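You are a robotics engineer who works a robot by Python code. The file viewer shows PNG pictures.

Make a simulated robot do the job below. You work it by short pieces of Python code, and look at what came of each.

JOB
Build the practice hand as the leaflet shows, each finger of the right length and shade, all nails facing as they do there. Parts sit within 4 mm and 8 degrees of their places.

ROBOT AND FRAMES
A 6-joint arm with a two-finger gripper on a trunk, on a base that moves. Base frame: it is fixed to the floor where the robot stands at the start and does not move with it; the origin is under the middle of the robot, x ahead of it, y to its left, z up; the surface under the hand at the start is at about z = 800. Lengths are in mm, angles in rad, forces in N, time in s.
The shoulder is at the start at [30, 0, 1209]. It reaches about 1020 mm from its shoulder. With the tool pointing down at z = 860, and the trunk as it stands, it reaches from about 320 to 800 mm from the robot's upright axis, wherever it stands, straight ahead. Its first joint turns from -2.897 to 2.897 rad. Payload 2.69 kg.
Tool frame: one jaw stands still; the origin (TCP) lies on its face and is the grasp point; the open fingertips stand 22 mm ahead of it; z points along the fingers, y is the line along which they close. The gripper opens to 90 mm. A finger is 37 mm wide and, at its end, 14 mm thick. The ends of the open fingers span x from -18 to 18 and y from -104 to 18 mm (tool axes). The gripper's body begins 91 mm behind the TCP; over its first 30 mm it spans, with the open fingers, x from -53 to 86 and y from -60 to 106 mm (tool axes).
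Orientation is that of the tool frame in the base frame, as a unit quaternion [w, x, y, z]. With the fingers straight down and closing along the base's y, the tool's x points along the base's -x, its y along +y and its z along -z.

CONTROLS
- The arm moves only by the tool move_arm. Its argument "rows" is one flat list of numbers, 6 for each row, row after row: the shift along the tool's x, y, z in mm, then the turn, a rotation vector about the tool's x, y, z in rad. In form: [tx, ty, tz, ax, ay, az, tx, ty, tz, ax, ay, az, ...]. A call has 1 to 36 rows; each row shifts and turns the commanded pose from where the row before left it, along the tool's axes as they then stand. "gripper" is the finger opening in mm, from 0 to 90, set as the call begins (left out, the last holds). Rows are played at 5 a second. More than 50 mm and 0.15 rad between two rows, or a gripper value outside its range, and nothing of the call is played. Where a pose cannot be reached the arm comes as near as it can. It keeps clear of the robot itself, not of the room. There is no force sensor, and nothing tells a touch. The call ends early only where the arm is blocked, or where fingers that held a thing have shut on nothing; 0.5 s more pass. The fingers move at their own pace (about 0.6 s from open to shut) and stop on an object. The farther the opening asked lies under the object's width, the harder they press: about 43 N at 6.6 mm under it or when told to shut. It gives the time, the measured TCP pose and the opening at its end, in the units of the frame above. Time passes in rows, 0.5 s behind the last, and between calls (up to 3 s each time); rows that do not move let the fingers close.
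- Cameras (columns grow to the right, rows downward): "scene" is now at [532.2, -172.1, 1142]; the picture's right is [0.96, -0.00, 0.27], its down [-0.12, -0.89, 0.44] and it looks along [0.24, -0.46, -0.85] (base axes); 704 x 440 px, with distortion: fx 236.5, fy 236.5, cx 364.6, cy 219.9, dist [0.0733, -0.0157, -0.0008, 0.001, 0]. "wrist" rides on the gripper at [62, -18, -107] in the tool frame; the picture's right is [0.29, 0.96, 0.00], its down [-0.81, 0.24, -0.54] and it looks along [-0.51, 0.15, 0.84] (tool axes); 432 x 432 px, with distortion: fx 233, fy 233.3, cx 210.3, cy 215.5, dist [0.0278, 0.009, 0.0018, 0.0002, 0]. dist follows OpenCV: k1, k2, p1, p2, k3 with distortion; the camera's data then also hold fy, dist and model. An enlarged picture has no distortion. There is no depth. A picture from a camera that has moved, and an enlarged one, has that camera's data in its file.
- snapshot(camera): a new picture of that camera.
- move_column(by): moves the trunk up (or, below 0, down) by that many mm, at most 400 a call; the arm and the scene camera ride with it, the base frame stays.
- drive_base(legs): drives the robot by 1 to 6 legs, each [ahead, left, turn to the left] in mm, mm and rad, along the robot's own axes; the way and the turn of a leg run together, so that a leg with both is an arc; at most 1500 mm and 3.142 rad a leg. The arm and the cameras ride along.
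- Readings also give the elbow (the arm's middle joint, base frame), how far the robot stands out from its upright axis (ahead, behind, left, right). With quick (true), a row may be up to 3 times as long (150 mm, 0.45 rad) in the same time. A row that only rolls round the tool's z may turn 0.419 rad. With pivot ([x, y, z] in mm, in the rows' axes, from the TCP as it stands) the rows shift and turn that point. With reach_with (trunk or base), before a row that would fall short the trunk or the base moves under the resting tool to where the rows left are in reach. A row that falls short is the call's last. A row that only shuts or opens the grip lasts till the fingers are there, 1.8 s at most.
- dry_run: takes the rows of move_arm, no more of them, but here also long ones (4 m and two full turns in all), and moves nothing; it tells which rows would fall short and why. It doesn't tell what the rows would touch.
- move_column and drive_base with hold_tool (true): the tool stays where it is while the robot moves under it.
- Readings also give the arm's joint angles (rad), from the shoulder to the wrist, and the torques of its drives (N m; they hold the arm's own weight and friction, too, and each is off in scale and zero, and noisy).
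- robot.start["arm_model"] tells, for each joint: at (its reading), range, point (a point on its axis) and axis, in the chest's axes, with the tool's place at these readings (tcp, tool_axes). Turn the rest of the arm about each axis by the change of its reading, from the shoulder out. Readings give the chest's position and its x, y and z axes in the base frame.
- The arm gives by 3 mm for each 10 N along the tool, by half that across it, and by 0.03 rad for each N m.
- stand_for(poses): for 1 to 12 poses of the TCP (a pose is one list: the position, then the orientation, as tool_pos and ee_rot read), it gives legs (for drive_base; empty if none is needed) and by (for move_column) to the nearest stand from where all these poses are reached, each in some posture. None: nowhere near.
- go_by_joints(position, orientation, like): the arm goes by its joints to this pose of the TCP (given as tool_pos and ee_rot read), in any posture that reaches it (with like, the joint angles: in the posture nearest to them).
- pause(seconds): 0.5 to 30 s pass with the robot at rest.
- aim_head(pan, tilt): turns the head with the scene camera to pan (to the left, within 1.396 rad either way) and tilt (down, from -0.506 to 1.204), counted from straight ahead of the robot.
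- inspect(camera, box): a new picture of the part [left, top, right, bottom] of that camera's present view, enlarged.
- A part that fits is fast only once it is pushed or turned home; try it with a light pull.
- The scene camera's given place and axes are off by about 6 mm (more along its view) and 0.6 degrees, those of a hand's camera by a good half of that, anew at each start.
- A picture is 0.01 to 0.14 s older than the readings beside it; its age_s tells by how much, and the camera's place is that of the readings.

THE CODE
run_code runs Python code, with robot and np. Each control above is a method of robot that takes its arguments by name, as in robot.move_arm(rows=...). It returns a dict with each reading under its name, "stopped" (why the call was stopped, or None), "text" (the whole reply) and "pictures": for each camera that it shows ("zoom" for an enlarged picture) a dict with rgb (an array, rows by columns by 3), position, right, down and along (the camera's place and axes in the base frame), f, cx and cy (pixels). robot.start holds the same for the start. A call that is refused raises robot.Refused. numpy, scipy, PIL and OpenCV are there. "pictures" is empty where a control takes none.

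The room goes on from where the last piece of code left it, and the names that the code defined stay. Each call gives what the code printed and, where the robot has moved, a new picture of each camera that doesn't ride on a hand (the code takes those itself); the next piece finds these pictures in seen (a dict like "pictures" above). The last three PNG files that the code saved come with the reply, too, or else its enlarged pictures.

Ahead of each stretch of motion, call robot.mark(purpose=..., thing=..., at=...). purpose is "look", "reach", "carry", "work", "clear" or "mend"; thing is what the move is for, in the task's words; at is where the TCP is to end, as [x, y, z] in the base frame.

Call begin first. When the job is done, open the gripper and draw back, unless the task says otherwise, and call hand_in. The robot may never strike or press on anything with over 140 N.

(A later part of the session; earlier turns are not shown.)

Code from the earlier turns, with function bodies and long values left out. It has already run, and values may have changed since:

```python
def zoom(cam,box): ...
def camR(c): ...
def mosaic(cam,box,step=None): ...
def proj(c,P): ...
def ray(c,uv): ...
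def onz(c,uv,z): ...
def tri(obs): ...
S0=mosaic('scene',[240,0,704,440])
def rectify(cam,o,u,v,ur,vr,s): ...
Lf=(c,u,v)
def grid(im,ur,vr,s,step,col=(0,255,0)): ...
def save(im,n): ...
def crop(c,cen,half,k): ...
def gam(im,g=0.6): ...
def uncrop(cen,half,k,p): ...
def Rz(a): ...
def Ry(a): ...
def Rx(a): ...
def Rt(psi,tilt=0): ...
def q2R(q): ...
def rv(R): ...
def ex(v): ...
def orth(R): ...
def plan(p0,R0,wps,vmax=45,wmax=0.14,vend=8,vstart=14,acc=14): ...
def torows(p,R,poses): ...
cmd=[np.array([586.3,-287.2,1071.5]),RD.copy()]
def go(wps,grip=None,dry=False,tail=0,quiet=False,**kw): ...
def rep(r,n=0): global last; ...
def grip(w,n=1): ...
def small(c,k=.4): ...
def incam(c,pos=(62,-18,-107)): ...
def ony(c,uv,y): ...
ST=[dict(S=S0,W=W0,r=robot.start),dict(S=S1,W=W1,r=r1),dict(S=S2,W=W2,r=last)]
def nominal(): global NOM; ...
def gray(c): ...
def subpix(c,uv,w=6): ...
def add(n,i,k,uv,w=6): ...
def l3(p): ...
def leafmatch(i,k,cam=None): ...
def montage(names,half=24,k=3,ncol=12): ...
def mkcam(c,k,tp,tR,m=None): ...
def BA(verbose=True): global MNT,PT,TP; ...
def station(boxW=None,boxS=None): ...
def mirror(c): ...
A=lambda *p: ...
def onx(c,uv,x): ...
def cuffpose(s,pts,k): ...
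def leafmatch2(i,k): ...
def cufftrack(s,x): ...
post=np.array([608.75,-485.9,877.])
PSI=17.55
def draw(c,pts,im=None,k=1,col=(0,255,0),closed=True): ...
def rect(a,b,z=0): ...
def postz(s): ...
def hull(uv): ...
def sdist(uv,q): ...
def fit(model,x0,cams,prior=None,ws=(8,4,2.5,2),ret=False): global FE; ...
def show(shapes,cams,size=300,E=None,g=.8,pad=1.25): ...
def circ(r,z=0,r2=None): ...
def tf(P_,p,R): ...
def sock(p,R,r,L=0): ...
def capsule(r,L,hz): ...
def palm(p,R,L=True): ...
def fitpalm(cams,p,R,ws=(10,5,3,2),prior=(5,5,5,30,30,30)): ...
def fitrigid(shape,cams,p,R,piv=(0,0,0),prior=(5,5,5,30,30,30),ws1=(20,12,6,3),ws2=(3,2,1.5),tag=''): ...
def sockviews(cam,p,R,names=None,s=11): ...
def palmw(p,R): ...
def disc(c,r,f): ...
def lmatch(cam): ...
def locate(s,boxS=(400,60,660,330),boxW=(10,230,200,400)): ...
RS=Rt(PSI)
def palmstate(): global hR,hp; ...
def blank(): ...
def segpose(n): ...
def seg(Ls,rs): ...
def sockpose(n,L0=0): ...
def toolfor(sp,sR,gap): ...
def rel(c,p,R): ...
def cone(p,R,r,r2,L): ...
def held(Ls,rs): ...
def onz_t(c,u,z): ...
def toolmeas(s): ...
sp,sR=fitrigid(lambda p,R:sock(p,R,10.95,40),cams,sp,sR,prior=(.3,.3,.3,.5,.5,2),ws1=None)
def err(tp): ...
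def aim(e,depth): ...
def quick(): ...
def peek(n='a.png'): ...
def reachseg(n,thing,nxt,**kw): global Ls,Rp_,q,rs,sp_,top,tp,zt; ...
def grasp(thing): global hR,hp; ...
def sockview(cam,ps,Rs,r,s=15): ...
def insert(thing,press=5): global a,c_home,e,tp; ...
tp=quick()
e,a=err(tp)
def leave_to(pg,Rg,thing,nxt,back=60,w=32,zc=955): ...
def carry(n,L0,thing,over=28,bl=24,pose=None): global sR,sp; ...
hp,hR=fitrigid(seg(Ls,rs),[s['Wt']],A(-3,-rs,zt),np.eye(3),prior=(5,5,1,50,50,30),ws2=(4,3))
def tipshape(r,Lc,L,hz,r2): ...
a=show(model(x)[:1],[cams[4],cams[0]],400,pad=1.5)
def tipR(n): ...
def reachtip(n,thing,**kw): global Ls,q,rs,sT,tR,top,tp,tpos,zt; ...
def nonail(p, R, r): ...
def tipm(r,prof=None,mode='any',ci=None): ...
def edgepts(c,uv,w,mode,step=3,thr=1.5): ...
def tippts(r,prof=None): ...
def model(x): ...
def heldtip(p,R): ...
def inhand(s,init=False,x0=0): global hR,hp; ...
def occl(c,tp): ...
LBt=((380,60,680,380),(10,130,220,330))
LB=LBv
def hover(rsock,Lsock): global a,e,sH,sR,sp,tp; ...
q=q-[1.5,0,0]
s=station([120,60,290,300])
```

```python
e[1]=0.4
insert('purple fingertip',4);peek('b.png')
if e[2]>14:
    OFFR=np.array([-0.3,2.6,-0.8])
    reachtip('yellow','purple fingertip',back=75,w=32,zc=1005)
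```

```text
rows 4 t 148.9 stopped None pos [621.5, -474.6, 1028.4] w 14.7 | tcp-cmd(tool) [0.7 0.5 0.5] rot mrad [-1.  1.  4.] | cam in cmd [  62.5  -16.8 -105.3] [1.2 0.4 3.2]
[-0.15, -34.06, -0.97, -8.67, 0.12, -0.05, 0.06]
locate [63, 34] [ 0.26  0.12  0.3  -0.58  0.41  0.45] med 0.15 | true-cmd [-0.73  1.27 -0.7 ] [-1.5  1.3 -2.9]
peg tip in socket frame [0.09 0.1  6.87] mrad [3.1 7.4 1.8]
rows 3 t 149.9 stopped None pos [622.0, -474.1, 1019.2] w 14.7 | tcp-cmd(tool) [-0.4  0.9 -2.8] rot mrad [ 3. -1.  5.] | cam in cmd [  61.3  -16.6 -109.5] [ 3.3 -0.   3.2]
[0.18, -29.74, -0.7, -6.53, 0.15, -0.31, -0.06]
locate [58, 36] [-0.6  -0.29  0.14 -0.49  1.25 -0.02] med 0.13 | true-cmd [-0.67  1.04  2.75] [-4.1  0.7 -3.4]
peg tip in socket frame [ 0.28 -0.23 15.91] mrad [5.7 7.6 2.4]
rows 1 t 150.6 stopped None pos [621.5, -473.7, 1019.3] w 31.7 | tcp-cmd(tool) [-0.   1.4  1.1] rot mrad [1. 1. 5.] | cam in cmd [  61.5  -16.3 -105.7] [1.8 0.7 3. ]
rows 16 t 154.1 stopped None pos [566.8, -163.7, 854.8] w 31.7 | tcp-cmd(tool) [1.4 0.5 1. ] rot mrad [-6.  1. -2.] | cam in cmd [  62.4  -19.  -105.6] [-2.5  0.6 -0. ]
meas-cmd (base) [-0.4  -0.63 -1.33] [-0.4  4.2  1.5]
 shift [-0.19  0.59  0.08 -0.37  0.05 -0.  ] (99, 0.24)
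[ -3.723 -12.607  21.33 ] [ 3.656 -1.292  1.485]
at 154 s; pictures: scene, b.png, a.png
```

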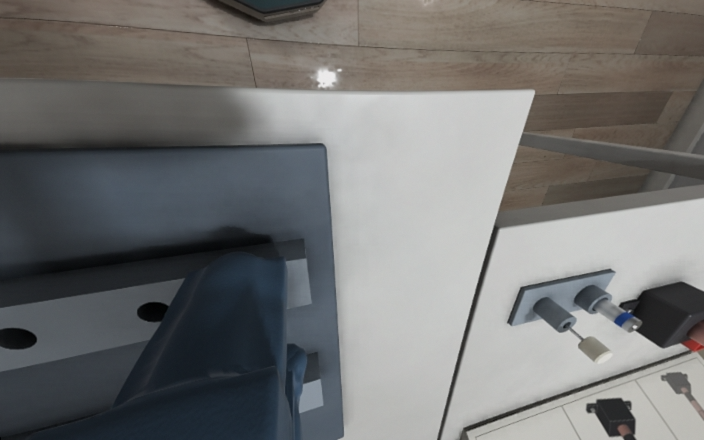

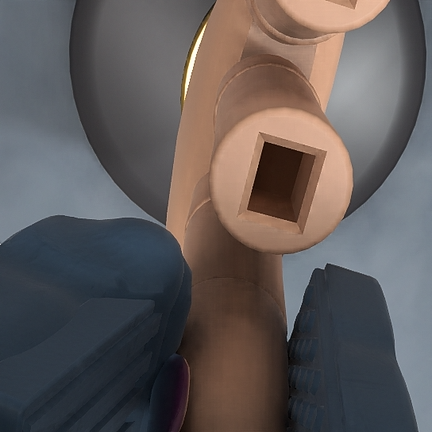

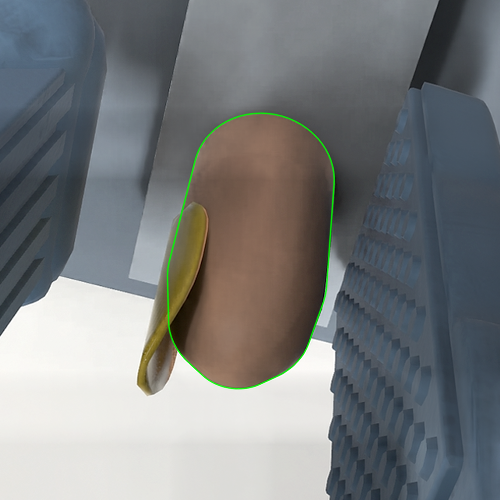

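```python
q=q+[1.5,0,0]
grasp('yellow fingertip')
s=station([120,60,290,300]);inhand(s,True,-1.2)
OFFS=np.array([-1.2,1.3,-0.3])
if np.linalg.norm(rv(hR))<0.09:
    carry('middle',52,'yellow fingertip onto the middle finger',over=40,bl=24)
    hover(8.85,52)
```

```text
rows 1 t 154.9 stopped None pos [569.7, -161.5, 853.1] w 22.7 | tcp-cmd(tool) [0.8 1.6 0.3] rot mrad [ 1. -2. -1.] | cam in cmd [  61.7  -17.7 -104.3] [ 0.2  0.1 -1.2]
rows 0 t 155.8 stopped None pos [569.8, -161.5, 853.5] w 14.8 | tcp-cmd(tool) [ 0.8  1.5 -0.1] rot mrad [-2. -1. -1.] | cam in cmd [  61.7  -18.  -104.7] [-1.4 -0.6 -1.4]
[0.02, -28.57, -0.6, -3.47, 0.13, 0.13, 0.03]
meas-cmd (base) [-1.02  0.44 -1.13] [0.4 1.5 1.6]
 shift [ 1.37  0.32 -0.   35.83  6.81  0.03] (93, 0.54)
 shift [-0.   -0.04 -0.    0.7  -0.21  0.01] (85, 0.36)
in hand [ 0.167 -8.848 18.999] [46.526  6.604  0.062] tip [ 0.266 -9.545 33.983]
rows 17 t 159.5 stopped None pos [593.7, -481.8, 1055.8] w 14.8 | tcp-cmd(tool) [-0.   1.9  0.9] rot mrad [ 6.  3. -0.] | cam in cmd [  63.   -17.6 -104.7] [4.1 0.8 2.4]
[0.55, -34.99, -0.69, -8.5, 0.23, 0.03, -0.01]
meas-cmd (base) [-0.29  1.65 -1.43] [-5.1  0.9 -1.2]
locate [86, 49] [ 0.34  0.07  0.43  0.78  1.25 -0.32] med 0.14 | true-cmd [ 0.05  1.73 -1.  ] [-4.3  2.1 -1.5]
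 shift [ 0.    0.05 -0.    0.48 -0.91  0.  ] (85, 0.39)
in hand [ 0.171 -8.802 18.999] [47.003  5.692  0.044] tip [ 0.257 -9.507 33.982]
 shift [  0.39  -0.71  -0.02   1.14  -8.63 -29.33] (224, 0.43)
peg tip in socket frame [-1.28  0.31 -6.31] mrad [ 2.8 11.1 30.7]
at 160 s; pictures: scene, a.png
```

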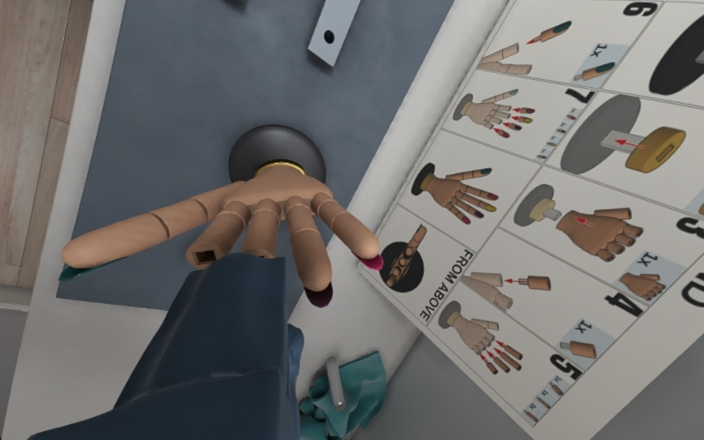

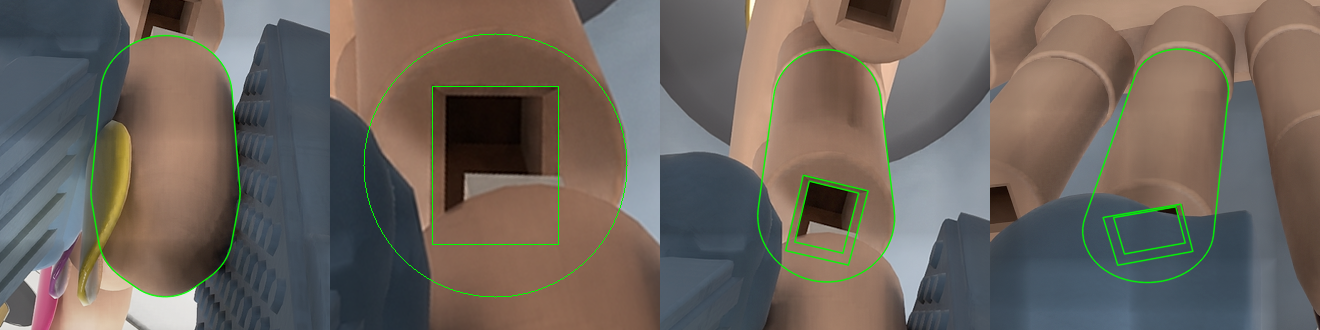

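```python
e[0]=-1.05;e[1]=0.5
insert('yellow fingertip',4);peek('b.png')
if e[2]>14:
    OFFR=np.array([-0.8,1.3,0.])
    reachtip('red','yellow fingertip',back=78,w=32,zc=1040)
```

```text
rows 3 t 160.5 stopped None pos [592.8, -482.8, 1043.1] w 14.8 | tcp-cmd(tool) [0.6 1.8 0.8] rot mrad [ 6.  3. -0.] | cam in cmd [  61.6  -17.  -105.4] [4.5 1.6 3.4]
[0.42, -33.69, -0.34, -8.45, 0.26, 0.05, 0.03]
locate [78, 46] [-0.04 -0.13  0.24  0.66  0.91  0.67] med 0.16 | true-cmd [-0.27  1.7  -0.89] [-4.7  1.9 -0.5]
peg tip in socket frame [ 0.07 -0.12  6.37] mrad [ 3.2 11.  29.7]
rows 3 t 161.3 stopped None pos [593.4, -482.1, 1034.0] w 14.8 | tcp-cmd(tool) [ 0.1  2.5 -2.6] rot mrad [ 7. -1.  2.] | cam in cmd [  62.1  -16.6 -108.6] [6.8 1.6 2.5]
[0.38, -28.79, -0.66, -6.82, 0.17, -0.12, 0.02]
locate [72, 50] [ 0.24 -0.25  0.09  0.42  1.42  0.92] med 0.14 | true-cmd [0.07 1.75 2.17] [-6.   0.2 -0.7]
peg tip in socket frame [-0.42 -0.25 15.82] mrad [ 5.   9.8 29.9]
rows 1 t 162.1 stopped None pos [594.3, -484.0, 1035.1] w 32.1 | tcp-cmd(tool) [-0.2  0.2  0.2] rot mrad [-0.  2.  2.] | cam in cmd [  62.5  -17.5 -105.8] [-0.1  0.7  2.2]
rows 25 t 167.6 stopped None pos [560.5, -323.8, 854.1] w 32.1 | tcp-cmd(tool) [-0.6  1.1  0.9] rot mrad [-1.  2. -1.] | cam in cmd [  62.2  -17.6 -106.1] [ 1.  -0.6 -0.2]
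meas-cmd (base) [ 1.25 -0.71 -0.9 ] [ 1.2 -0.3  1.1]
 shift [-0.36  0.73 -0.27 -0.94 -0.78  0.  ] (121, 0.29)
[  2.137 -16.371  21.368] [-0.949 -2.005  1.071]
at 168 s; pictures: scene, b.png, a.png
```

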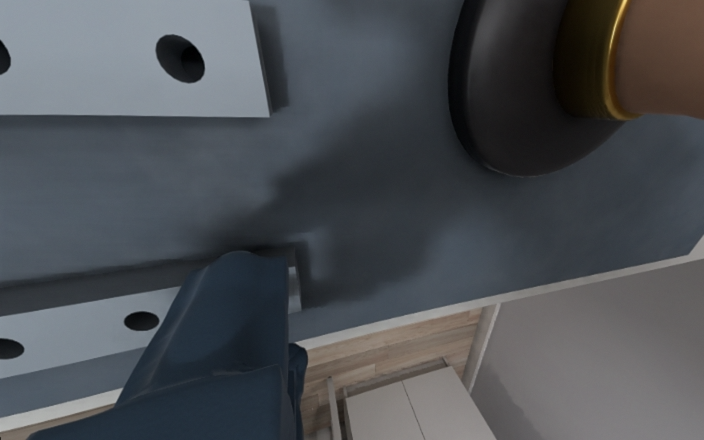

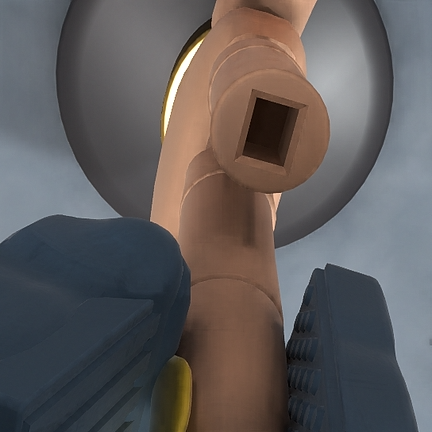

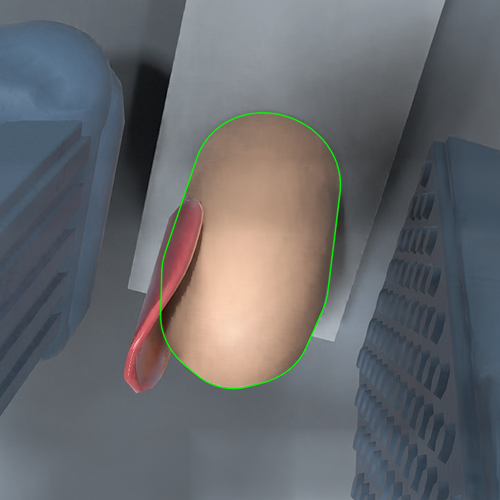

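```python
q=q+[2.5,0.4,0]
grasp('red fingertip')
s=station([120,60,290,300]);inhand(s,True,-2.5)
OFFS=np.array([-0.3,1.5,-0.3])
if np.linalg.norm(rv(hR))<0.09:
    carry('index',40,'red fingertip onto the index finger',over=58,bl=24)
    hover(8.85,40)
```

```text
rows 2 t 168.4 stopped None pos [553.9, -317.4, 851.4] w 22.2 | tcp-cmd(tool) [-0.4  0.1  1.2] rot mrad [-1.  2. -1.] | cam in cmd [  62.2  -17.7 -106.7] [ 1.3  0.8 -0.1]
rows 0 t 169.1 stopped None pos [553.9, -317.1, 851.4] w 15.1 | tcp-cmd(tool) [-0.1  0.   1.2] rot mrad [3. 3. 1.] | cam in cmd [  61.1  -18.1 -105.3] [ 4.7  2.  -1. ]
[-0.95, -29.11, -0.51, -4.46, 0.07, -0.05, 0.03]
meas-cmd (base) [ 0.16 -0.52 -1.43] [3.6 3.1 0.8]
 shift [-0.52  0.12 -0.   41.84  6.34  0.05] (93, 0.38)
 shift [-0.   -0.03 -0.    1.28 -0.54  0.02] (88, 0.29)
in hand [-3.024 -9.037 19.   ] [53.115  5.801  0.078] tip [-2.937 -9.833 33.978]
rows 25 t 174.6 stopped None pos [560.9, -492.9, 1040.2] w 15.0 | tcp-cmd(tool) [0.4 1.1 0.6] rot mrad [ 0.  1. -0.] | cam in cmd [  63.1  -16.5 -105.9] [3.7 1.2 4.1]
[-0.44, -32.73, -0.14, -8.16, 0.31, 0.08, 0.12]
meas-cmd (base) [ 0.09  2.19 -0.76] [-2.3  1.5 -2.1]
locate [86, 63] [ 0.38  0.22  0.15 -0.29  0.84 -0.41] med 0.16 | true-cmd [ 0.47  2.41 -0.61] [-2.6  2.3 -2.5]
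 shift [-0.01  0.08 -0.   -2.2   0.09  0.02] (90, 0.37)
in hand [-3.031 -8.952 19.   ] [50.914  5.893  0.104] tip [-2.942 -9.715 33.98 ]
 shift [  0.44  -0.87  -0.03   2.41  -5.79 -26.13] (208, 0.38)
peg tip in socket frame [-0.06  1.15 -6.68] mrad [-2.6  8.9 28.4]
at 175 s; pictures: scene, a.png
```

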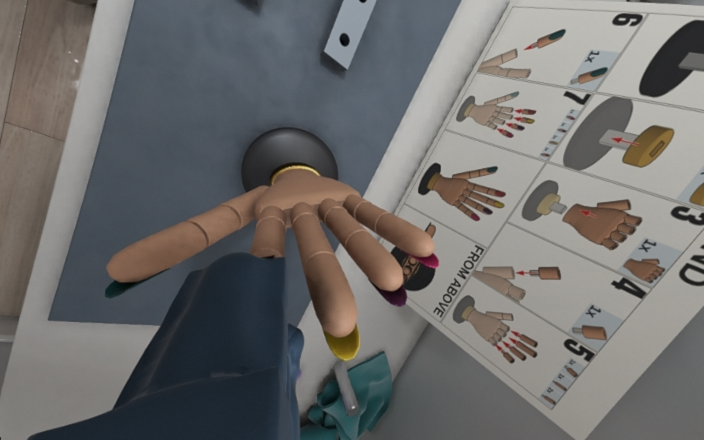

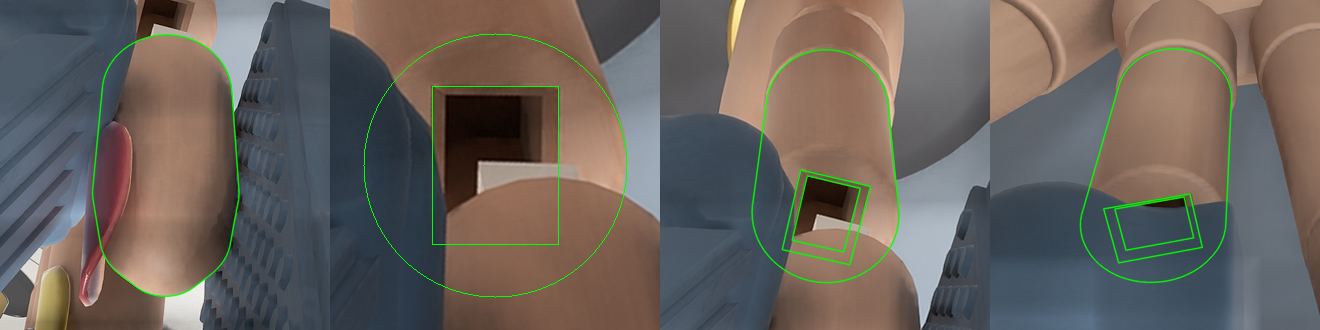

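```python
e[1]=1.15
insert('red fingertip',4);peek('b.png')
if e[2]>14:
    Rn=cmd[1].copy();p=c_home+Rn@[0,2.5,-4];pe=A(470,-400,1112)
    robot.mark(purpose='clear',thing='practice hand',at=pe.tolist())
    go([(c_home,Rn)],grip=34)
    go([(p,Rn,2),(p-Rn[:,2]*88,Rn,26),(pe,Rt(0))],grip=90,vstart=5)
    sF=station([0,100,260,340],[250,130,520,420]);tp=locate(sF,(430,60,704,380),(10,260,200,432))
    save(gam(small(sF['S'],.6),.8),'a.png');save(gam(small(sF['W'],.5),.8),'c.png')
```

```text
rows 4 t 175.7 stopped None pos [563.2, -494.2, 1027.6] w 15.0 | tcp-cmd(tool) [0.1 0.4 0.2] rot mrad [-0.  3.  2.] | cam in cmd [  62.4  -17.4 -107.7] [1.5 2.6 7.1]
[0.22, -33.23, -0.27, -7.82, 0.4, -0.09, 0.01]
locate [77, 53] [ 0.11 -0.02 -0.19 -0.6  -0.01  0.83] med 0.17 | true-cmd [ 0.52  1.28 -0.08] [-2.1  3.1 -2.9]
peg tip in socket frame [ 0.27 -1.08  5.95] mrad [-3.2  9.4 28.9]
rows 3 t 176.6 stopped None pos [565.3, -493.1, 1018.2] w 15.0 | tcp-cmd(tool) [-1.   1.  -2.7] rot mrad [2. 2. 2.] | cam in cmd [  60.9  -17.3 -109.6] [5.3 0.7 3.5]
[-0.5, -28.45, -0.7, -7.09, 0.31, -0.35, 0.08]
locate [70, 49] [-0.55  0.05 -0.26 -0.5   0.72 -0.55] med 0.14 | true-cmd [0.66 1.78 2.34] [-4.5  1.5 -3.5]
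peg tip in socket frame [-0.34 -0.76 16.05] mrad [-0.5  8.7 29.2]
rows 1 t 177.4 stopped None pos [564.9, -494.0, 1018.3] w 33.9 | tcp-cmd(tool) [-0.4  0.   1.1] rot mrad [2. 2. 2.] | cam in cmd [  62.   -17.6 -106.2] [1.7 1.9 4.7]
rows 9 t 179.6 stopped None pos [470.2, -399.2, 1110.2] w 89.8 | tcp-cmd(tool) [-0.2  0.8  1.8] rot mrad [-0. -0. -2.] | cam in cmd [  60.7  -18.4 -105.7] [ 2.  -3.8 -1. ]
meas-cmd (base) [ 1.15  0.76 -1.47] [-1.1 -1.3  1.7]
locate [111, 91] [ 0.19 -0.35  0.2   0.15  0.01  0.91] med 0.21 | true-cmd [ 1.34  0.4  -1.27] [-1.  -1.2  2.6]
at 180 s; pictures: scene, b.png, a.png, c.png
```

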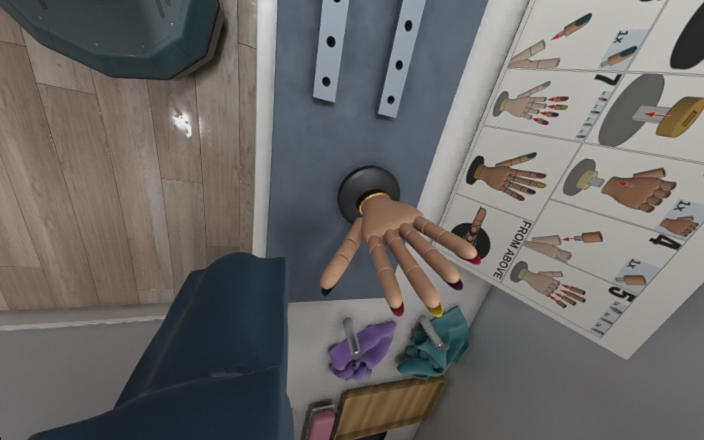

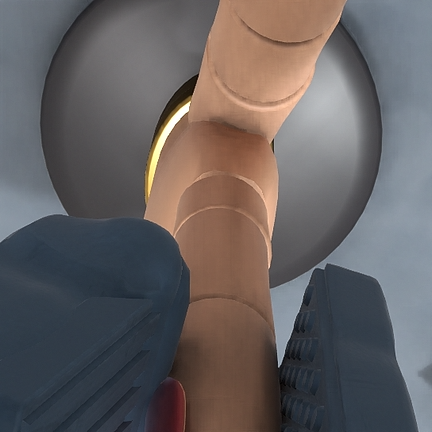

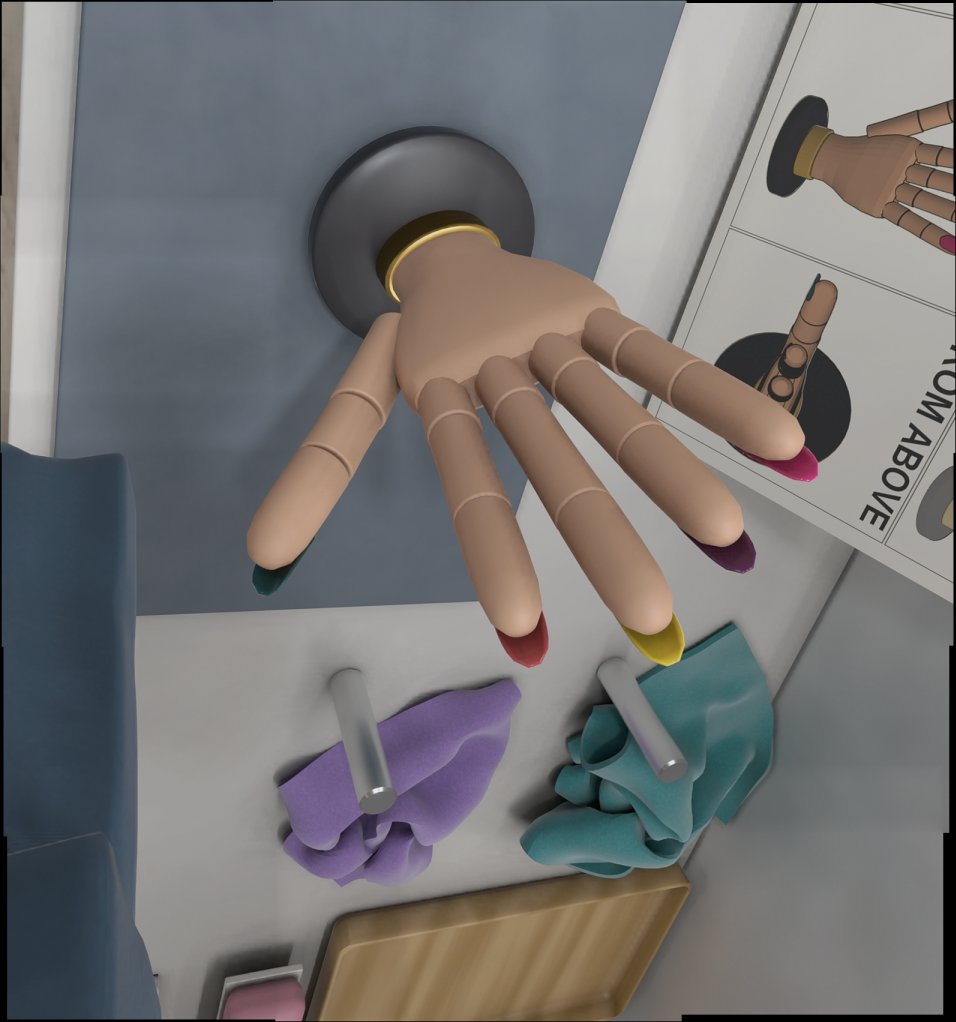

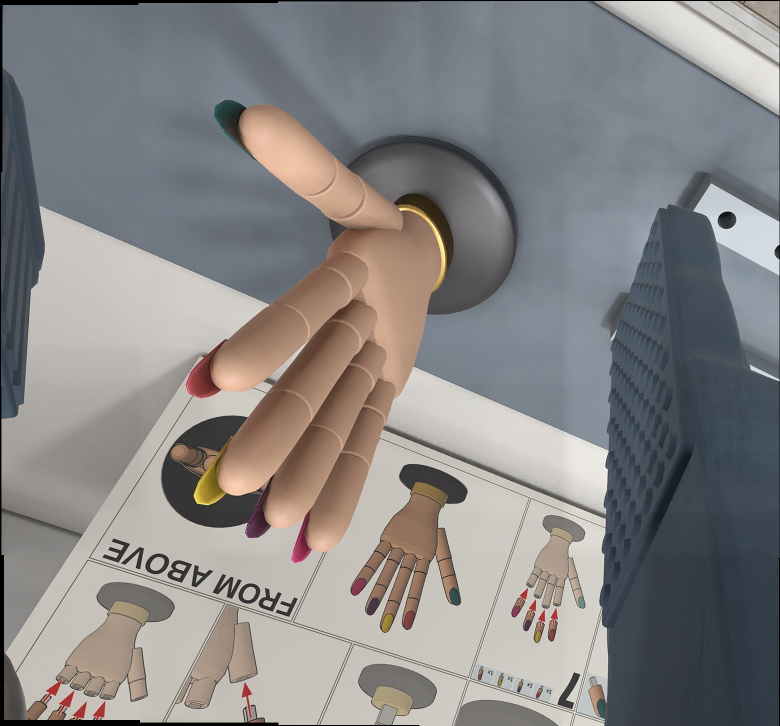

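```python
PO,PRm=post+[0.2,0.1,-26.3],Rt(PSI);cams=[sF['Wc'],sF['Sc']];allsh=[]
for n,L0,r_ in(('thumb',26,10.42),('index',40,8.95),('middle',52,8.95),('ring',40,8.95),('little',26,8.95)):
    p0,R0=sockpose(n,L0);sh=tipm(r_,None,'chr')
    p1,R1=fitrigid(sh,cams,p0,R0,prior=(3,3,3,80,80,1),ws1=None,ws2=(20,12,8,5,3,2),tag=n)
    print('   foot',(R0.T@(p1-p0)).round(1),'middle',(R0.T@(p1-R1[:,2]*20-p0+R0[:,2]*20)).round(1),'end',(R0.T@(p1-R1[:,2]*41-p0+R0[:,2]*41)).round(1),'deg',np.degrees(np.linalg.norm(rv(R0.T@R1))).round(1));allsh+=sh(p1,R1)
a=rectify(sF['Sc'],PO+PRm[:,1]*0,-PRm[:,0],[0,0,1],(-125,80),(-60,230),2)
b=rectify(S0,*Lf,(40,135),(-82,46),580/128)[:580]
save(np.hstack([gam(a,.8),gam(b,.8),show(allsh,cams[1:],580)]),'a.png')
```

```text
thumb shift [  -1.6    -2.38   -0.5   -23.13 -113.24   -0.  ] (206, 0.29)
   foot [ 2.1 -1.8 -0.9] middle [ 4.4 -2.2 -0.8] end [ 6.7 -2.7 -0.6] deg 6.6
index shift [ 0.28 -1.27 -0.2  -5.78 -0.98 -0.02] (211, 0.25)
   foot [ 0.1 -1.3  0.2] middle [ 0.2 -1.4  0.2] end [ 0.2 -1.5  0.2] deg 0.3
middle shift [ 0.35 -0.87 -0.12 -4.44 -3.13 -0.  ] (199, 0.28)
   foot [-0.1 -0.9  0.1] middle [-0.  -1.   0.1] end [ 0.1 -1.1  0.1] deg 0.3
ring shift [ 0.5  -0.82 -0.12 -2.63  0.18  0.  ] (184, 0.26)
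   foot [-0.2 -0.9  0.1] middle [-0.2 -1.   0.1] end [-0.2 -1.   0.1] deg 0.2
little shift [ 1.02 -0.5  -0.34 -6.03  6.85 -0.01] (185, 0.27)
   foot [-0.9 -0.8  0.2] middle [-1.  -0.9  0.2] end [-1.2 -1.   0.2] deg 0.5
at 180 s; pictures: a.png
```

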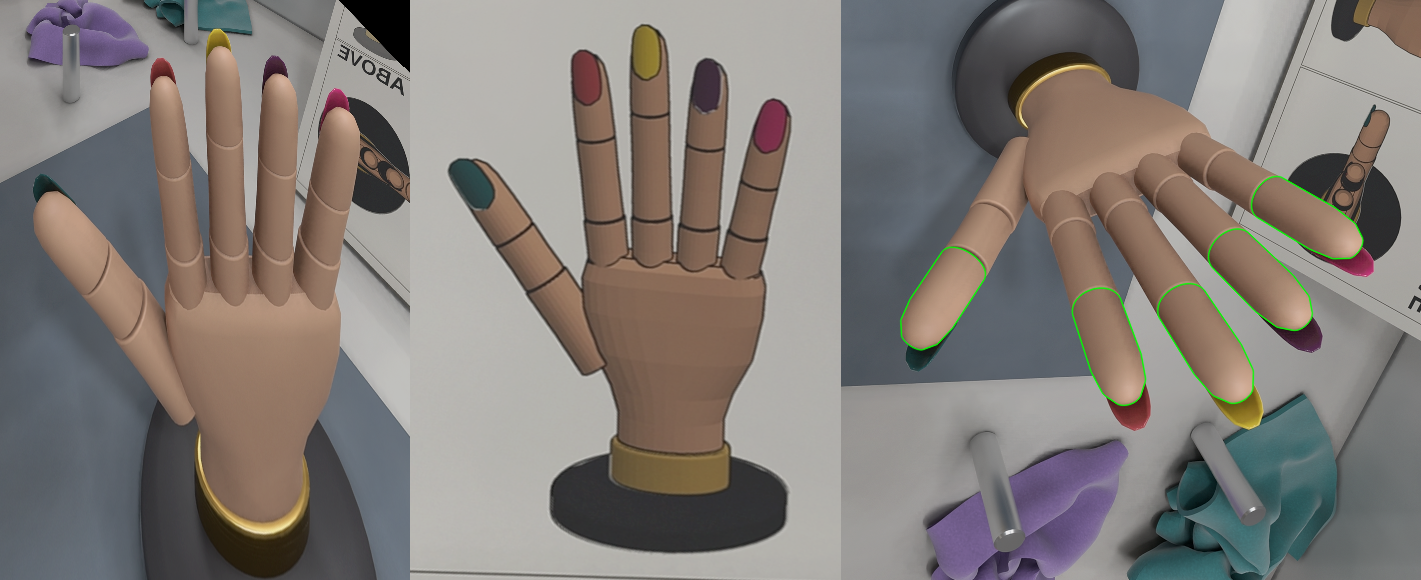

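```python
sD=station([100,130,200,230],[320,150,436,235]);camsD=[mkcam(sD[k],k,*tp) for k in 'WS']
x,e_=fit(lambda x:[(disc([x[0],x[1],831],x[2],x[3]),'any')],[*post[:2],55,2],[ST[3]['Wc'],ST[3]['Sc'],ST[1]['Wc'],ST[0]['Sc']],ws=(4,3,2));print('disc before',x,e_)
y,e_=fit(lambda y:[(disc([y[0],y[1],831],x[2],x[3]),'any')],x[:2],camsD,ws=(4,3,2));print('disc now',y,e_,RS.T@np.r_[y-x[:2],0])
def cyl(r,L,mode='chr'): return lambda p,R:[(tf(np.vstack([circ(r-.8),circ(r-.23,.23),circ(r,.8),circ(r,L-.8),circ(r-.8,L)]),p,R),mode)]
p0,R0=sockpose('thumb');pa,Ra=fitrigid(cyl(10.95,47.6,'sil'),cams,p0,R0,prior=(1,1,.1,5,5,1),ws1=None,ws2=(8,5,3,2));print('stub',R0.T@(pa-p0),1e3*rv(R0.T@Ra))
p0,R0=sockpose('thumb',26);pb,Rb=fitrigid(cyl(10.35,26),cams,p0+R0@[1.8,-1.5,-.5],R0@Ry(-3.5),prior=(1,1,1,50,50,1),ws1=None,ws2=(6,4,3,2));print('segment top',R0.T@(pb-p0),1e3*rv(R0.T@Rb))
pc,Rc=fitrigid(tipm(10.42,None,'chr'),cams,p0+R0@[2.1,-1.8,-.9],R0@ex([-.023,-.113,0]),prior=(3,3,3,80,80,1),ws1=None,ws2=(4,3,2))
ur=(-16,16);vr=(10,55)
ims=[grid(gam(rectify(c,pc-Rc[:,1]*9,Rc[:,0],-Rc[:,2],ur,vr,9),.7),ur,vr,9,5)[:400] for c in cams]
save(np.hstack(ims+[show(cyl(10.95,47.6)(pa,Ra)+cyl(10.35,26)(pb,Rb)+tipm(10.42)(pc,Rc),cams[1:],400),show([(disc([*y,831],x[2],x[3]),)],camsD[:1],400)]),'a.png')
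```

```text
meas-cmd (base) [ 1.15  0.76 -1.47] [-1.1 -1.3  1.7]
disc before [ 608.702 -485.732   31.904  -22.746] (257, 0.39)
disc now [ 608.69  -485.966] (150, 0.44) [ 0.081 -0.219  0.   ]
 shift [ 0.65 -0.43 -0.01 -5.68  0.19 -0.02] (135, 0.36)
stub [-0.387 -0.609  0.296] [-5.677  0.194 -0.017]
 shift [  0.27  -0.47  -0.61 -39.76 -12.     0.  ] (198, 0.28)
segment top [ 2.066 -2.03   0.055] [-39.75  -73.077  -1.211]
 shift [-0.02  0.01  0.   -0.26 -0.37 -0.  ] (206, 0.29)
at 180 s; pictures: a.png
```

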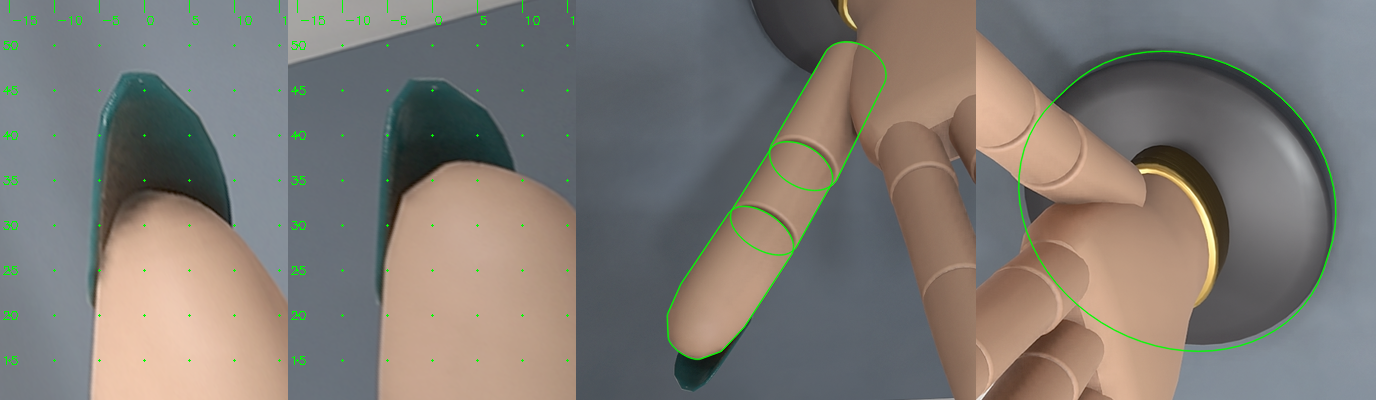

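```python
rs=10.42;Ls=0;zt=19.;LB=LBt
Rg=Rc@ex([-0.012,0,0])
pg=pc-Rg@[0,-rs-4.5,zt+2.5]-A(-0.6,1.8,0.3)-7.5*(Rg[:,2]+[0,0,1]);print(pg)
wps=[(pg-Rc[:,2]*80,Rg,24),(pg,Rg)]
go(wps,dry=True)
robot.mark(purpose='mend',thing='drooping thumb tip',at=pg.tolist())
r=go(wps,grip=36,vend=5,acc=10)
def thumbstate(held_=False):
    global pc,Rc,pb,Rb,tp,sM
    sM=s=station([110,30,290,300],[130,100,400,330]);tp=locate(s,*LB)
    if held_:
        inhand(s);pc,Rc=tp[0]+tp[1]@hp,tp[1]@hR
    else:
        pl,Rl=fitrigid(tipm(rs,None,'chr'),[s['Wt']],tp[1].T@(pc-tp[0]),tp[1].T@Rc,prior=(5,5,.01,80,80,1),ws1=None,ws2=(25,16,10,6,4,3,2));pc,Rc=tp[0]+tp[1]@pl,tp[1]@Rl
    p0,R0=sockpose('thumb',26);print('tip foot',(R0.T@(pc-p0)).round(2),'mrad',(1e3*rv(R0.T@Rc)).round(0),'in tool',tp[1].T@(pc-tp[0]))
    save(np.hstack([show(tipm(rs)(pc,Rc),[s['Wc']],450,pad=1.9),show(cyl(10.35,26)(p0,R0),[s['Sc']],450,pad=1.9)]),'a.png')
thumbstate()
```

```text
[ 511.878 -505.797  960.199]
11 every row is in reach
rows 12 t 182.2 stopped None pos [512.4, -506.3, 959.5] w 36.2 | tcp-cmd(tool) [ 0.2 -0.7  0.7] rot mrad [ 5.  3. -2.] | cam in cmd [  61.8  -18.8 -107. ] [ 5.2  1.3 -2.1]
meas-cmd (base) [5.35 1.72 1.83] [-5.7  0.8 -1.2]
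locate [68, 42] [-0.21  0.87  0.1   0.06 -0.24 -0.18] med 0.13 | true-cmd [5.14 2.59 1.92] [-5.7  0.6 -1.4]
 shift [-0.04  0.57 -0.    0.27 -0.21  0.01] (100, 0.32)
tip foot [ 2.08 -1.22 -0.93] mrad [ -23. -114.    0.] in tool [  0.187 -12.989  20.915]
at 182 s; pictures: scene, a.png
```

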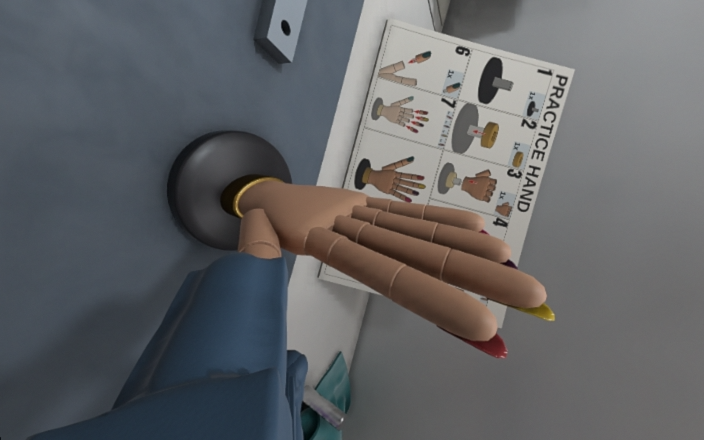

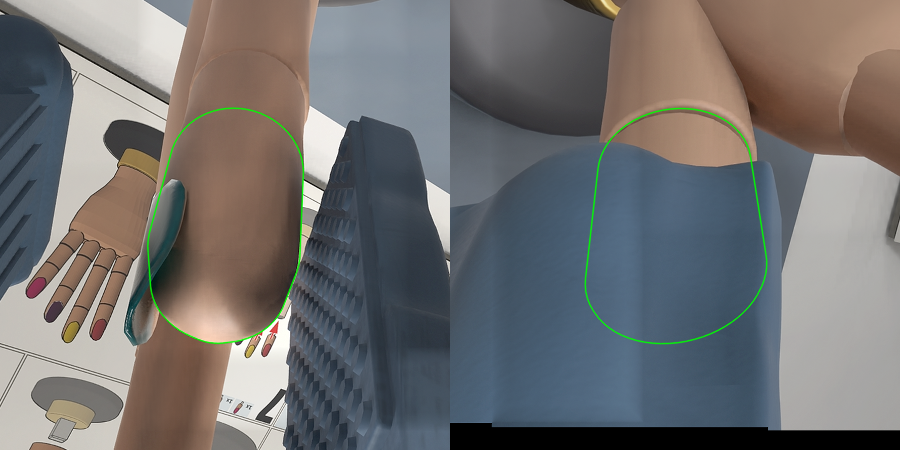

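```python
go([(cmd[0]+tp[1]@[0,-1.0,1.9],cmd[1])],grip=26)
r=grip(12.5);print(r['joint torques'])
hp,hR=A(0.2,-10.4,19),ex([.03,0,0]);inhand(station([120,60,290,300]),True,0.2)
thumbstate(True)
sp,sR=sockpose('thumb',26)
pT,RT_=toolfor(sp+sR@[-0.6,0.3,0],sR,0)
Rn=cmd[1]@tp[1].T@RT_
c_home=cmd[0]+pT-tp[0]-7.5*(RT_[:,2]-tp[1][:,2])
robot.mark(purpose='work',thing='straighten the thumb and press it home',at=c_home.tolist())
r=go([(c_home+sR[:,2]*.7,Rn)],vmax=3,vstart=3,vend=3,wmax=0.05);print(r['joint torques'])
thumbstate(True)
```

```text
rows 1 t 182.9 stopped None pos [512.4, -505.1, 958.8] w 26.2 | tcp-cmd(tool) [ 0.4  1.5 -0.4] rot mrad [ 3.  2. -1.] | cam in cmd [  62.4  -17.4 -107.9] [ 3.8  2.5 -2. ]
rows 0 t 183.8 stopped None pos [512.4, -504.8, 958.9] w 18.1 | tcp-cmd(tool) [ 0.3  1.7 -0.4] rot mrad [ 1.  4. -0.] | cam in cmd [  62.1  -17.3 -108.2] [ 1.9  3.7 -0.3]
[0.48, -32.71, -0.63, -6.48, 0.58, 0.75, 0.06]
meas-cmd (base) [4.04 2.93 2.4 ] [-2.9  3.7 -0.4]
 shift [ 0.32 -0.    0.   33.53 -6.94 -0.  ] (92, 0.31)
 shift [-0.01 -0.01 -0.    0.42 -0.56  0.  ] (88, 0.25)
in hand [  0.507 -10.629  19.   ] [43.947 -7.5   -0.045] tip [  0.394 -11.288  33.985]
meas-cmd (base) [4.04 2.93 2.4 ] [-2.9  3.7 -0.4]
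locate [68, 28] [ 0.41 -0.15 -0.02 -0.47  0.13 -0.91] med 0.12 | true-cmd [4.45 2.77 2.38] [-3.3  3.8 -1.3]
 shift [ 0.01 -0.   -0.    0.07  0.37  0.  ] (90, 0.24)
in hand [  0.514 -10.629  19.   ] [44.021 -7.131 -0.035] tip [  0.407 -11.289  33.985]
tip foot [ 2.69  0.56 -1.64] mrad [  11. -116.    2.] in tool [  0.514 -10.629  19.   ]
rows 3 t 184.8 stopped None pos [519.2, -505.5, 961.7] w 17.6 | tcp-cmd(tool) [ 0.  -0.4 -1.1] rot mrad [ 9. -1.  2.] | cam in cmd [  64.   -17.6 -108.8] [ 9.2 -0.5  4.2]
[-1.81, -30.32, -0.71, -6.29, 0.74, 0.65, 0.05]
meas-cmd (base) [2.96 1.27 2.25] [-5.1 -2.4 -6.7]
locate [73, 31] [-0.04  0.77  0.42  0.18 -1.48  0.47] med 0.11 | true-cmd [2.92 2.03 2.67] [-4.9 -3.8 -6.2]
 shift [ 0.03  0.06 -0.   -1.7   0.2   0.01] (89, 0.23)
in hand [  0.544 -10.573  19.   ] [42.324 -6.93  -0.029] tip [  0.44  -11.208  33.986]
tip foot [-0.36 -0.09 -0.62] mrad [ 4. -7.  2.] in tool [  0.544 -10.573  19.   ]
at 185 s; pictures: scene, a.png
```

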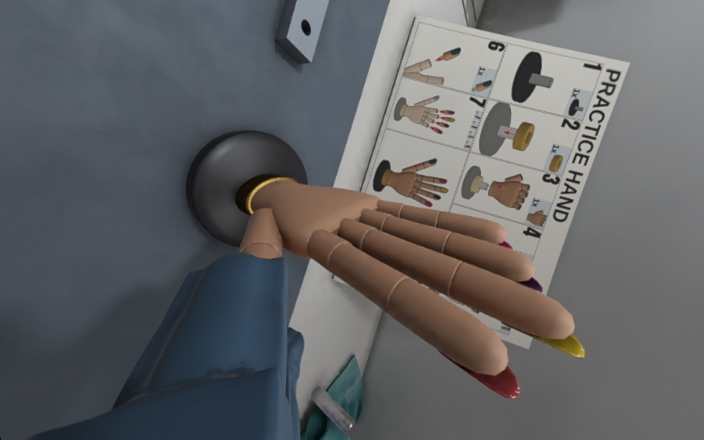

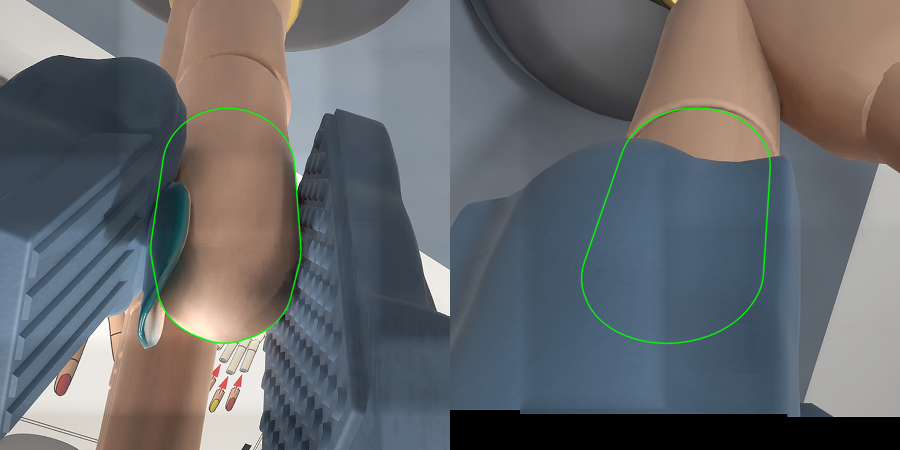

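```python
c1=cmd[0].copy()
r=go([(c1+sR@[0,1.3,8],cmd[1])],vmax=3,vstart=3,vend=3);print(r['joint torques'])
thumbstate(True)
r=go([(c1+sR@[-0.4,0.3,0],cmd[1])],vmax=4,vstart=4,vend=2,acc=2);print(r['joint torques'])
thumbstate(True)
```

```text
rows 3 t 185.7 stopped None pos [519.4, -505.7, 961.3] w 17.6 | tcp-cmd(tool) [ 0.2 -1.6 -8.8] rot mrad [ 7.  1. -2.] | cam in cmd [  62.4  -18.1 -114.7] [ 8.6  0.2 -0.7]
[-6.08, -22.23, -0.39, -3.07, 0.7, 0.38, -0.06]
meas-cmd (base) [-0.28 -0.97  8.1 ] [-7.6 -1.5 -3.3]
locate [71, 32] [-0.63  0.14  0.4  -0.98 -0.1  -1.06] med 0.11 | true-cmd [-0.91 -0.84  8.5 ] [-8.6 -1.6 -4.4]
 shift [-0.02  0.11  0.   -3.72  0.96  0.  ] (85, 0.24)
in hand [  0.524 -10.468  19.   ] [38.6   -5.969 -0.018] tip [  0.434 -11.047  33.989]
tip foot [-0.12 -0.29 -0.01] mrad [ 2. -2. -1.] in tool [  0.524 -10.468  19.   ]
rows 3 t 186.6 stopped None pos [518.2, -506.7, 961.5] w 17.6 | tcp-cmd(tool) [ 1.6 -1.5 -1.8] rot mrad [ 2.  5. -2.] | cam in cmd [  62.5  -18.7 -109.1] [ 4.3  4.2 -0.4]
[-3.51, -30.33, -0.29, -5.08, 0.79, 0.92, -0.01]
meas-cmd (base) [2.93 0.47 2.25] [-4.9  3.4 -0.6]
locate [74, 33] [ 0.46  0.56  0.08  0.12 -0.1  -0.67] med 0.12 | true-cmd [3.38 1.03 2.33] [-4.8  3.3 -1.3]
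 shift [-0.01  0.02 -0.   -0.96 -0.71  0.01] (85, 0.21)
in hand [  0.511 -10.449  19.   ] [37.64  -6.682 -0.026] tip [  0.411 -11.013  33.989]
tip foot [-0.6  -0.67 -0.23] mrad [-5.  0. -1.] in tool [  0.511 -10.449  19.   ]
at 187 s; pictures: scene, a.png
```

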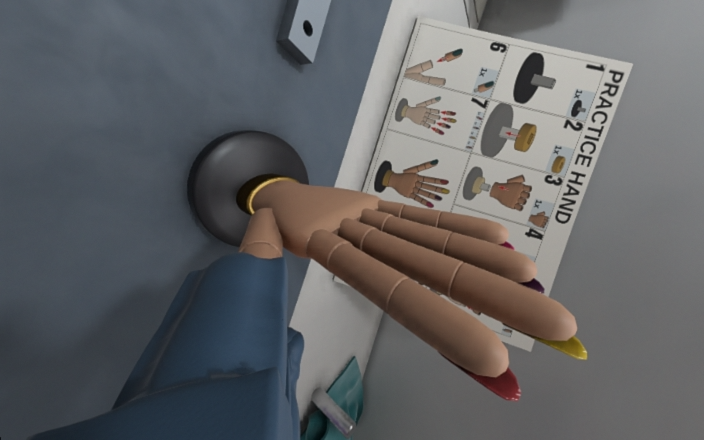

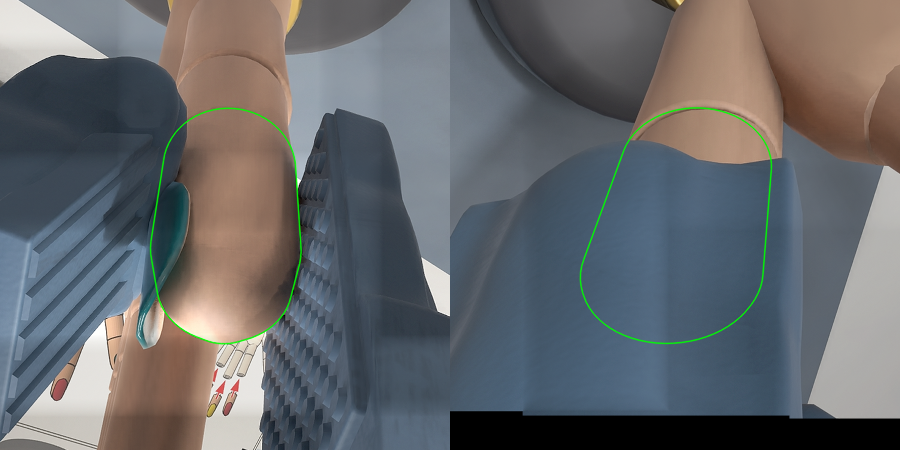

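```python
robot.mark(purpose='clear',thing='thumb tip',at=(cmd[0]-sR[:,2]*90).tolist())
r=grip(34);print(r['joint torques'])
thumbstate()
```

```text
rows 0 t 187.5 stopped None pos [519.3, -503.0, 958.7] w 33.8 | tcp-cmd(tool) [1.5 1.5 1.9] rot mrad [ 4. -2.  1.] | cam in cmd [  63.   -16.6 -106.1] [ 2.8 -0.3  1.4]
[0.33, -31.45, -0.5, -6.41, 0.55, 0.56, 0.1]
meas-cmd (base) [ 3.85  3.08 -0.07] [-2.1 -1.2 -2.5]
locate [72, 50] [ 0.49 -0.4  -0.19  0.39 -1.43  0.74] med 0.23 | true-cmd [ 4.34  2.68 -0.27] [-1.7 -2.6 -1.7]
 shift [ 2.94 -0.69 -0.   24.55 25.01  0.01] (72, 0.73)
tip foot [ 2.34 -1.36 -0.2 ] mrad [19. 25. -1.] in tool [  3.18  -12.308  16.006]
at 187 s; pictures: scene, a.png
```

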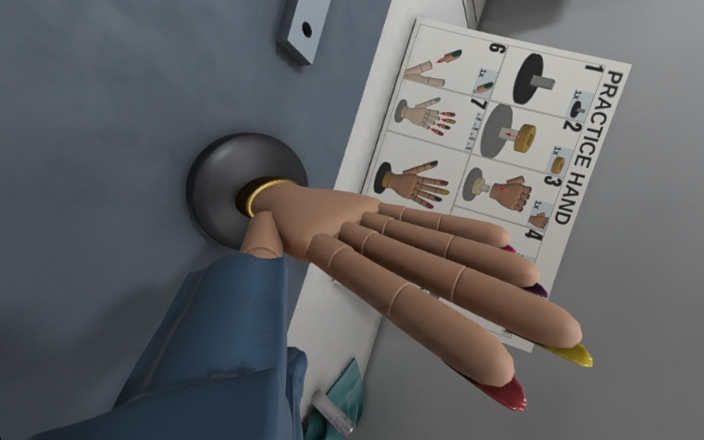

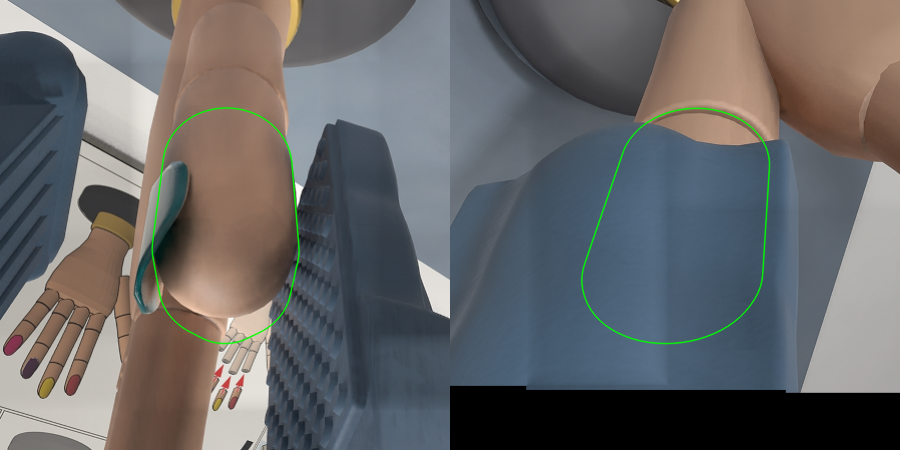

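```python
p0,R0=sockpose('thumb',26);pc,Rc=p0+R0@[2.2,-1.3,-.9],R0@ex([0,-.113,0]);thumbstate()
```

```text
meas-cmd (base) [ 3.85  3.08 -0.07] [-2.1 -1.2 -2.5]
locate [72, 50] [ 0.49 -0.4  -0.19  0.39 -1.42  0.74] med 0.24 | true-cmd [ 4.33  2.68 -0.26] [-1.7 -2.6 -1.7]
 shift [ -0.2   -0.01   0.   -23.24  -6.78   0.  ] (105, 0.26)
tip foot [ 2.   -1.31 -0.9 ] mrad [ -23. -120.   -1.] in tool [  2.841 -12.233  15.314]
at 187 s; pictures: a.png
```

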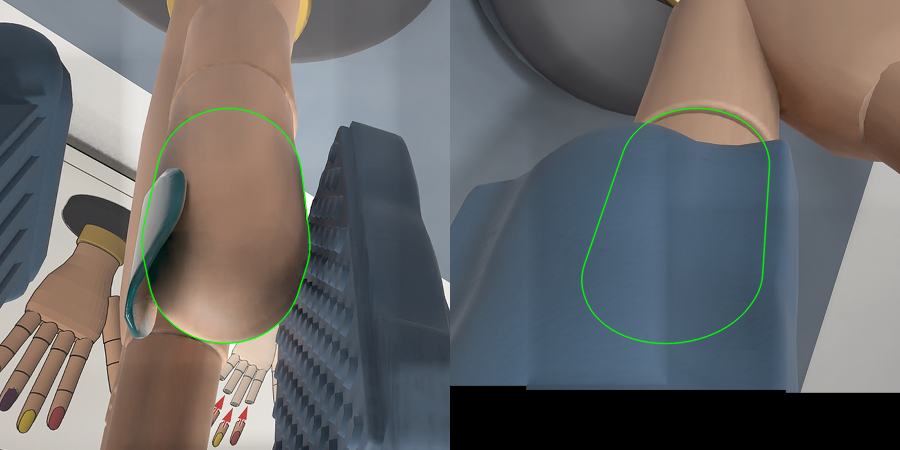

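```python
Rn=cmd[1].copy();p=cmd[0]+Rn@[0,2,-4];pe=p-Rn[:,2]*135+[0,25,15]
robot.mark(purpose='clear',thing='practice hand',at=pe.tolist())
go([(p,Rn,2),(p-Rn[:,2]*85,Rn,30),(pe,Rn)],grip=90,vstart=5)
sF=station([110,60,290,340],[200,100,470,400]);tp=locate(sF,(350,60,640,380),(10,130,220,330))
cams=[sF['Wc'],sF['Sc']]
for n,L0,r_ in(('thumb',26,10.42),('index',40,8.95),('middle',52,8.95)):
    p0,R0=sockpose(n,L0);sh=tipm(r_,None,'chr');pi,Ri=(pc,Rc) if n=='thumb' else (p0+R0@[0,-.8,0],R0)
    p1,R1=fitrigid(sh,cams,pi,Ri,prior=(3,3,.1,80,80,1),ws1=None,ws2=(8,5,3,2),tag=n)
    print('   foot',(R0.T@(p1-p0)).round(1),'deg',np.degrees(np.linalg.norm(rv(R0.T@R1))).round(1))
save(gam(np.hstack([small(sF['W'],.45)[:740],small(sF['S'],.42)[:740]]),.8),'a.png')
```

```text
rows 7 t 189.1 stopped None pos [443.1, -506.7, 1087.0] w 89.8 | tcp-cmd(tool) [1.  1.6 1.4] rot mrad [1. 1. 4.] | cam in cmd [  63.   -17.  -105.6] [ 2.2 -0.6  5.1]
meas-cmd (base) [ 3.79  3.01 -0.  ] [ 0.8  1.2 -4.3]
locate [116, 108] [-0.03 -0.54 -0.   -0.83 -0.36 -0.29] med 0.17 | true-cmd [ 3.76  2.47 -0.  ] [-0.   0.8 -4.6]
thumb shift [  0.4    0.64   0.14 -12.81  -2.58  -0.01] (179, 0.45)
   foot [ 1.4 -0.8 -0.7] deg 7.3
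index shift [ 0.16 -0.14  0.17 -1.89 -2.98  0.  ] (193, 0.3)
   foot [-0.1 -1.  -0.2] deg 0.2
middle shift [ 0.21  0.31  0.14 -2.69 -4.29 -0.01] (184, 0.29)
   foot [-0.3 -0.6 -0.1] deg 0.3
at 189 s; pictures: scene, a.png
```

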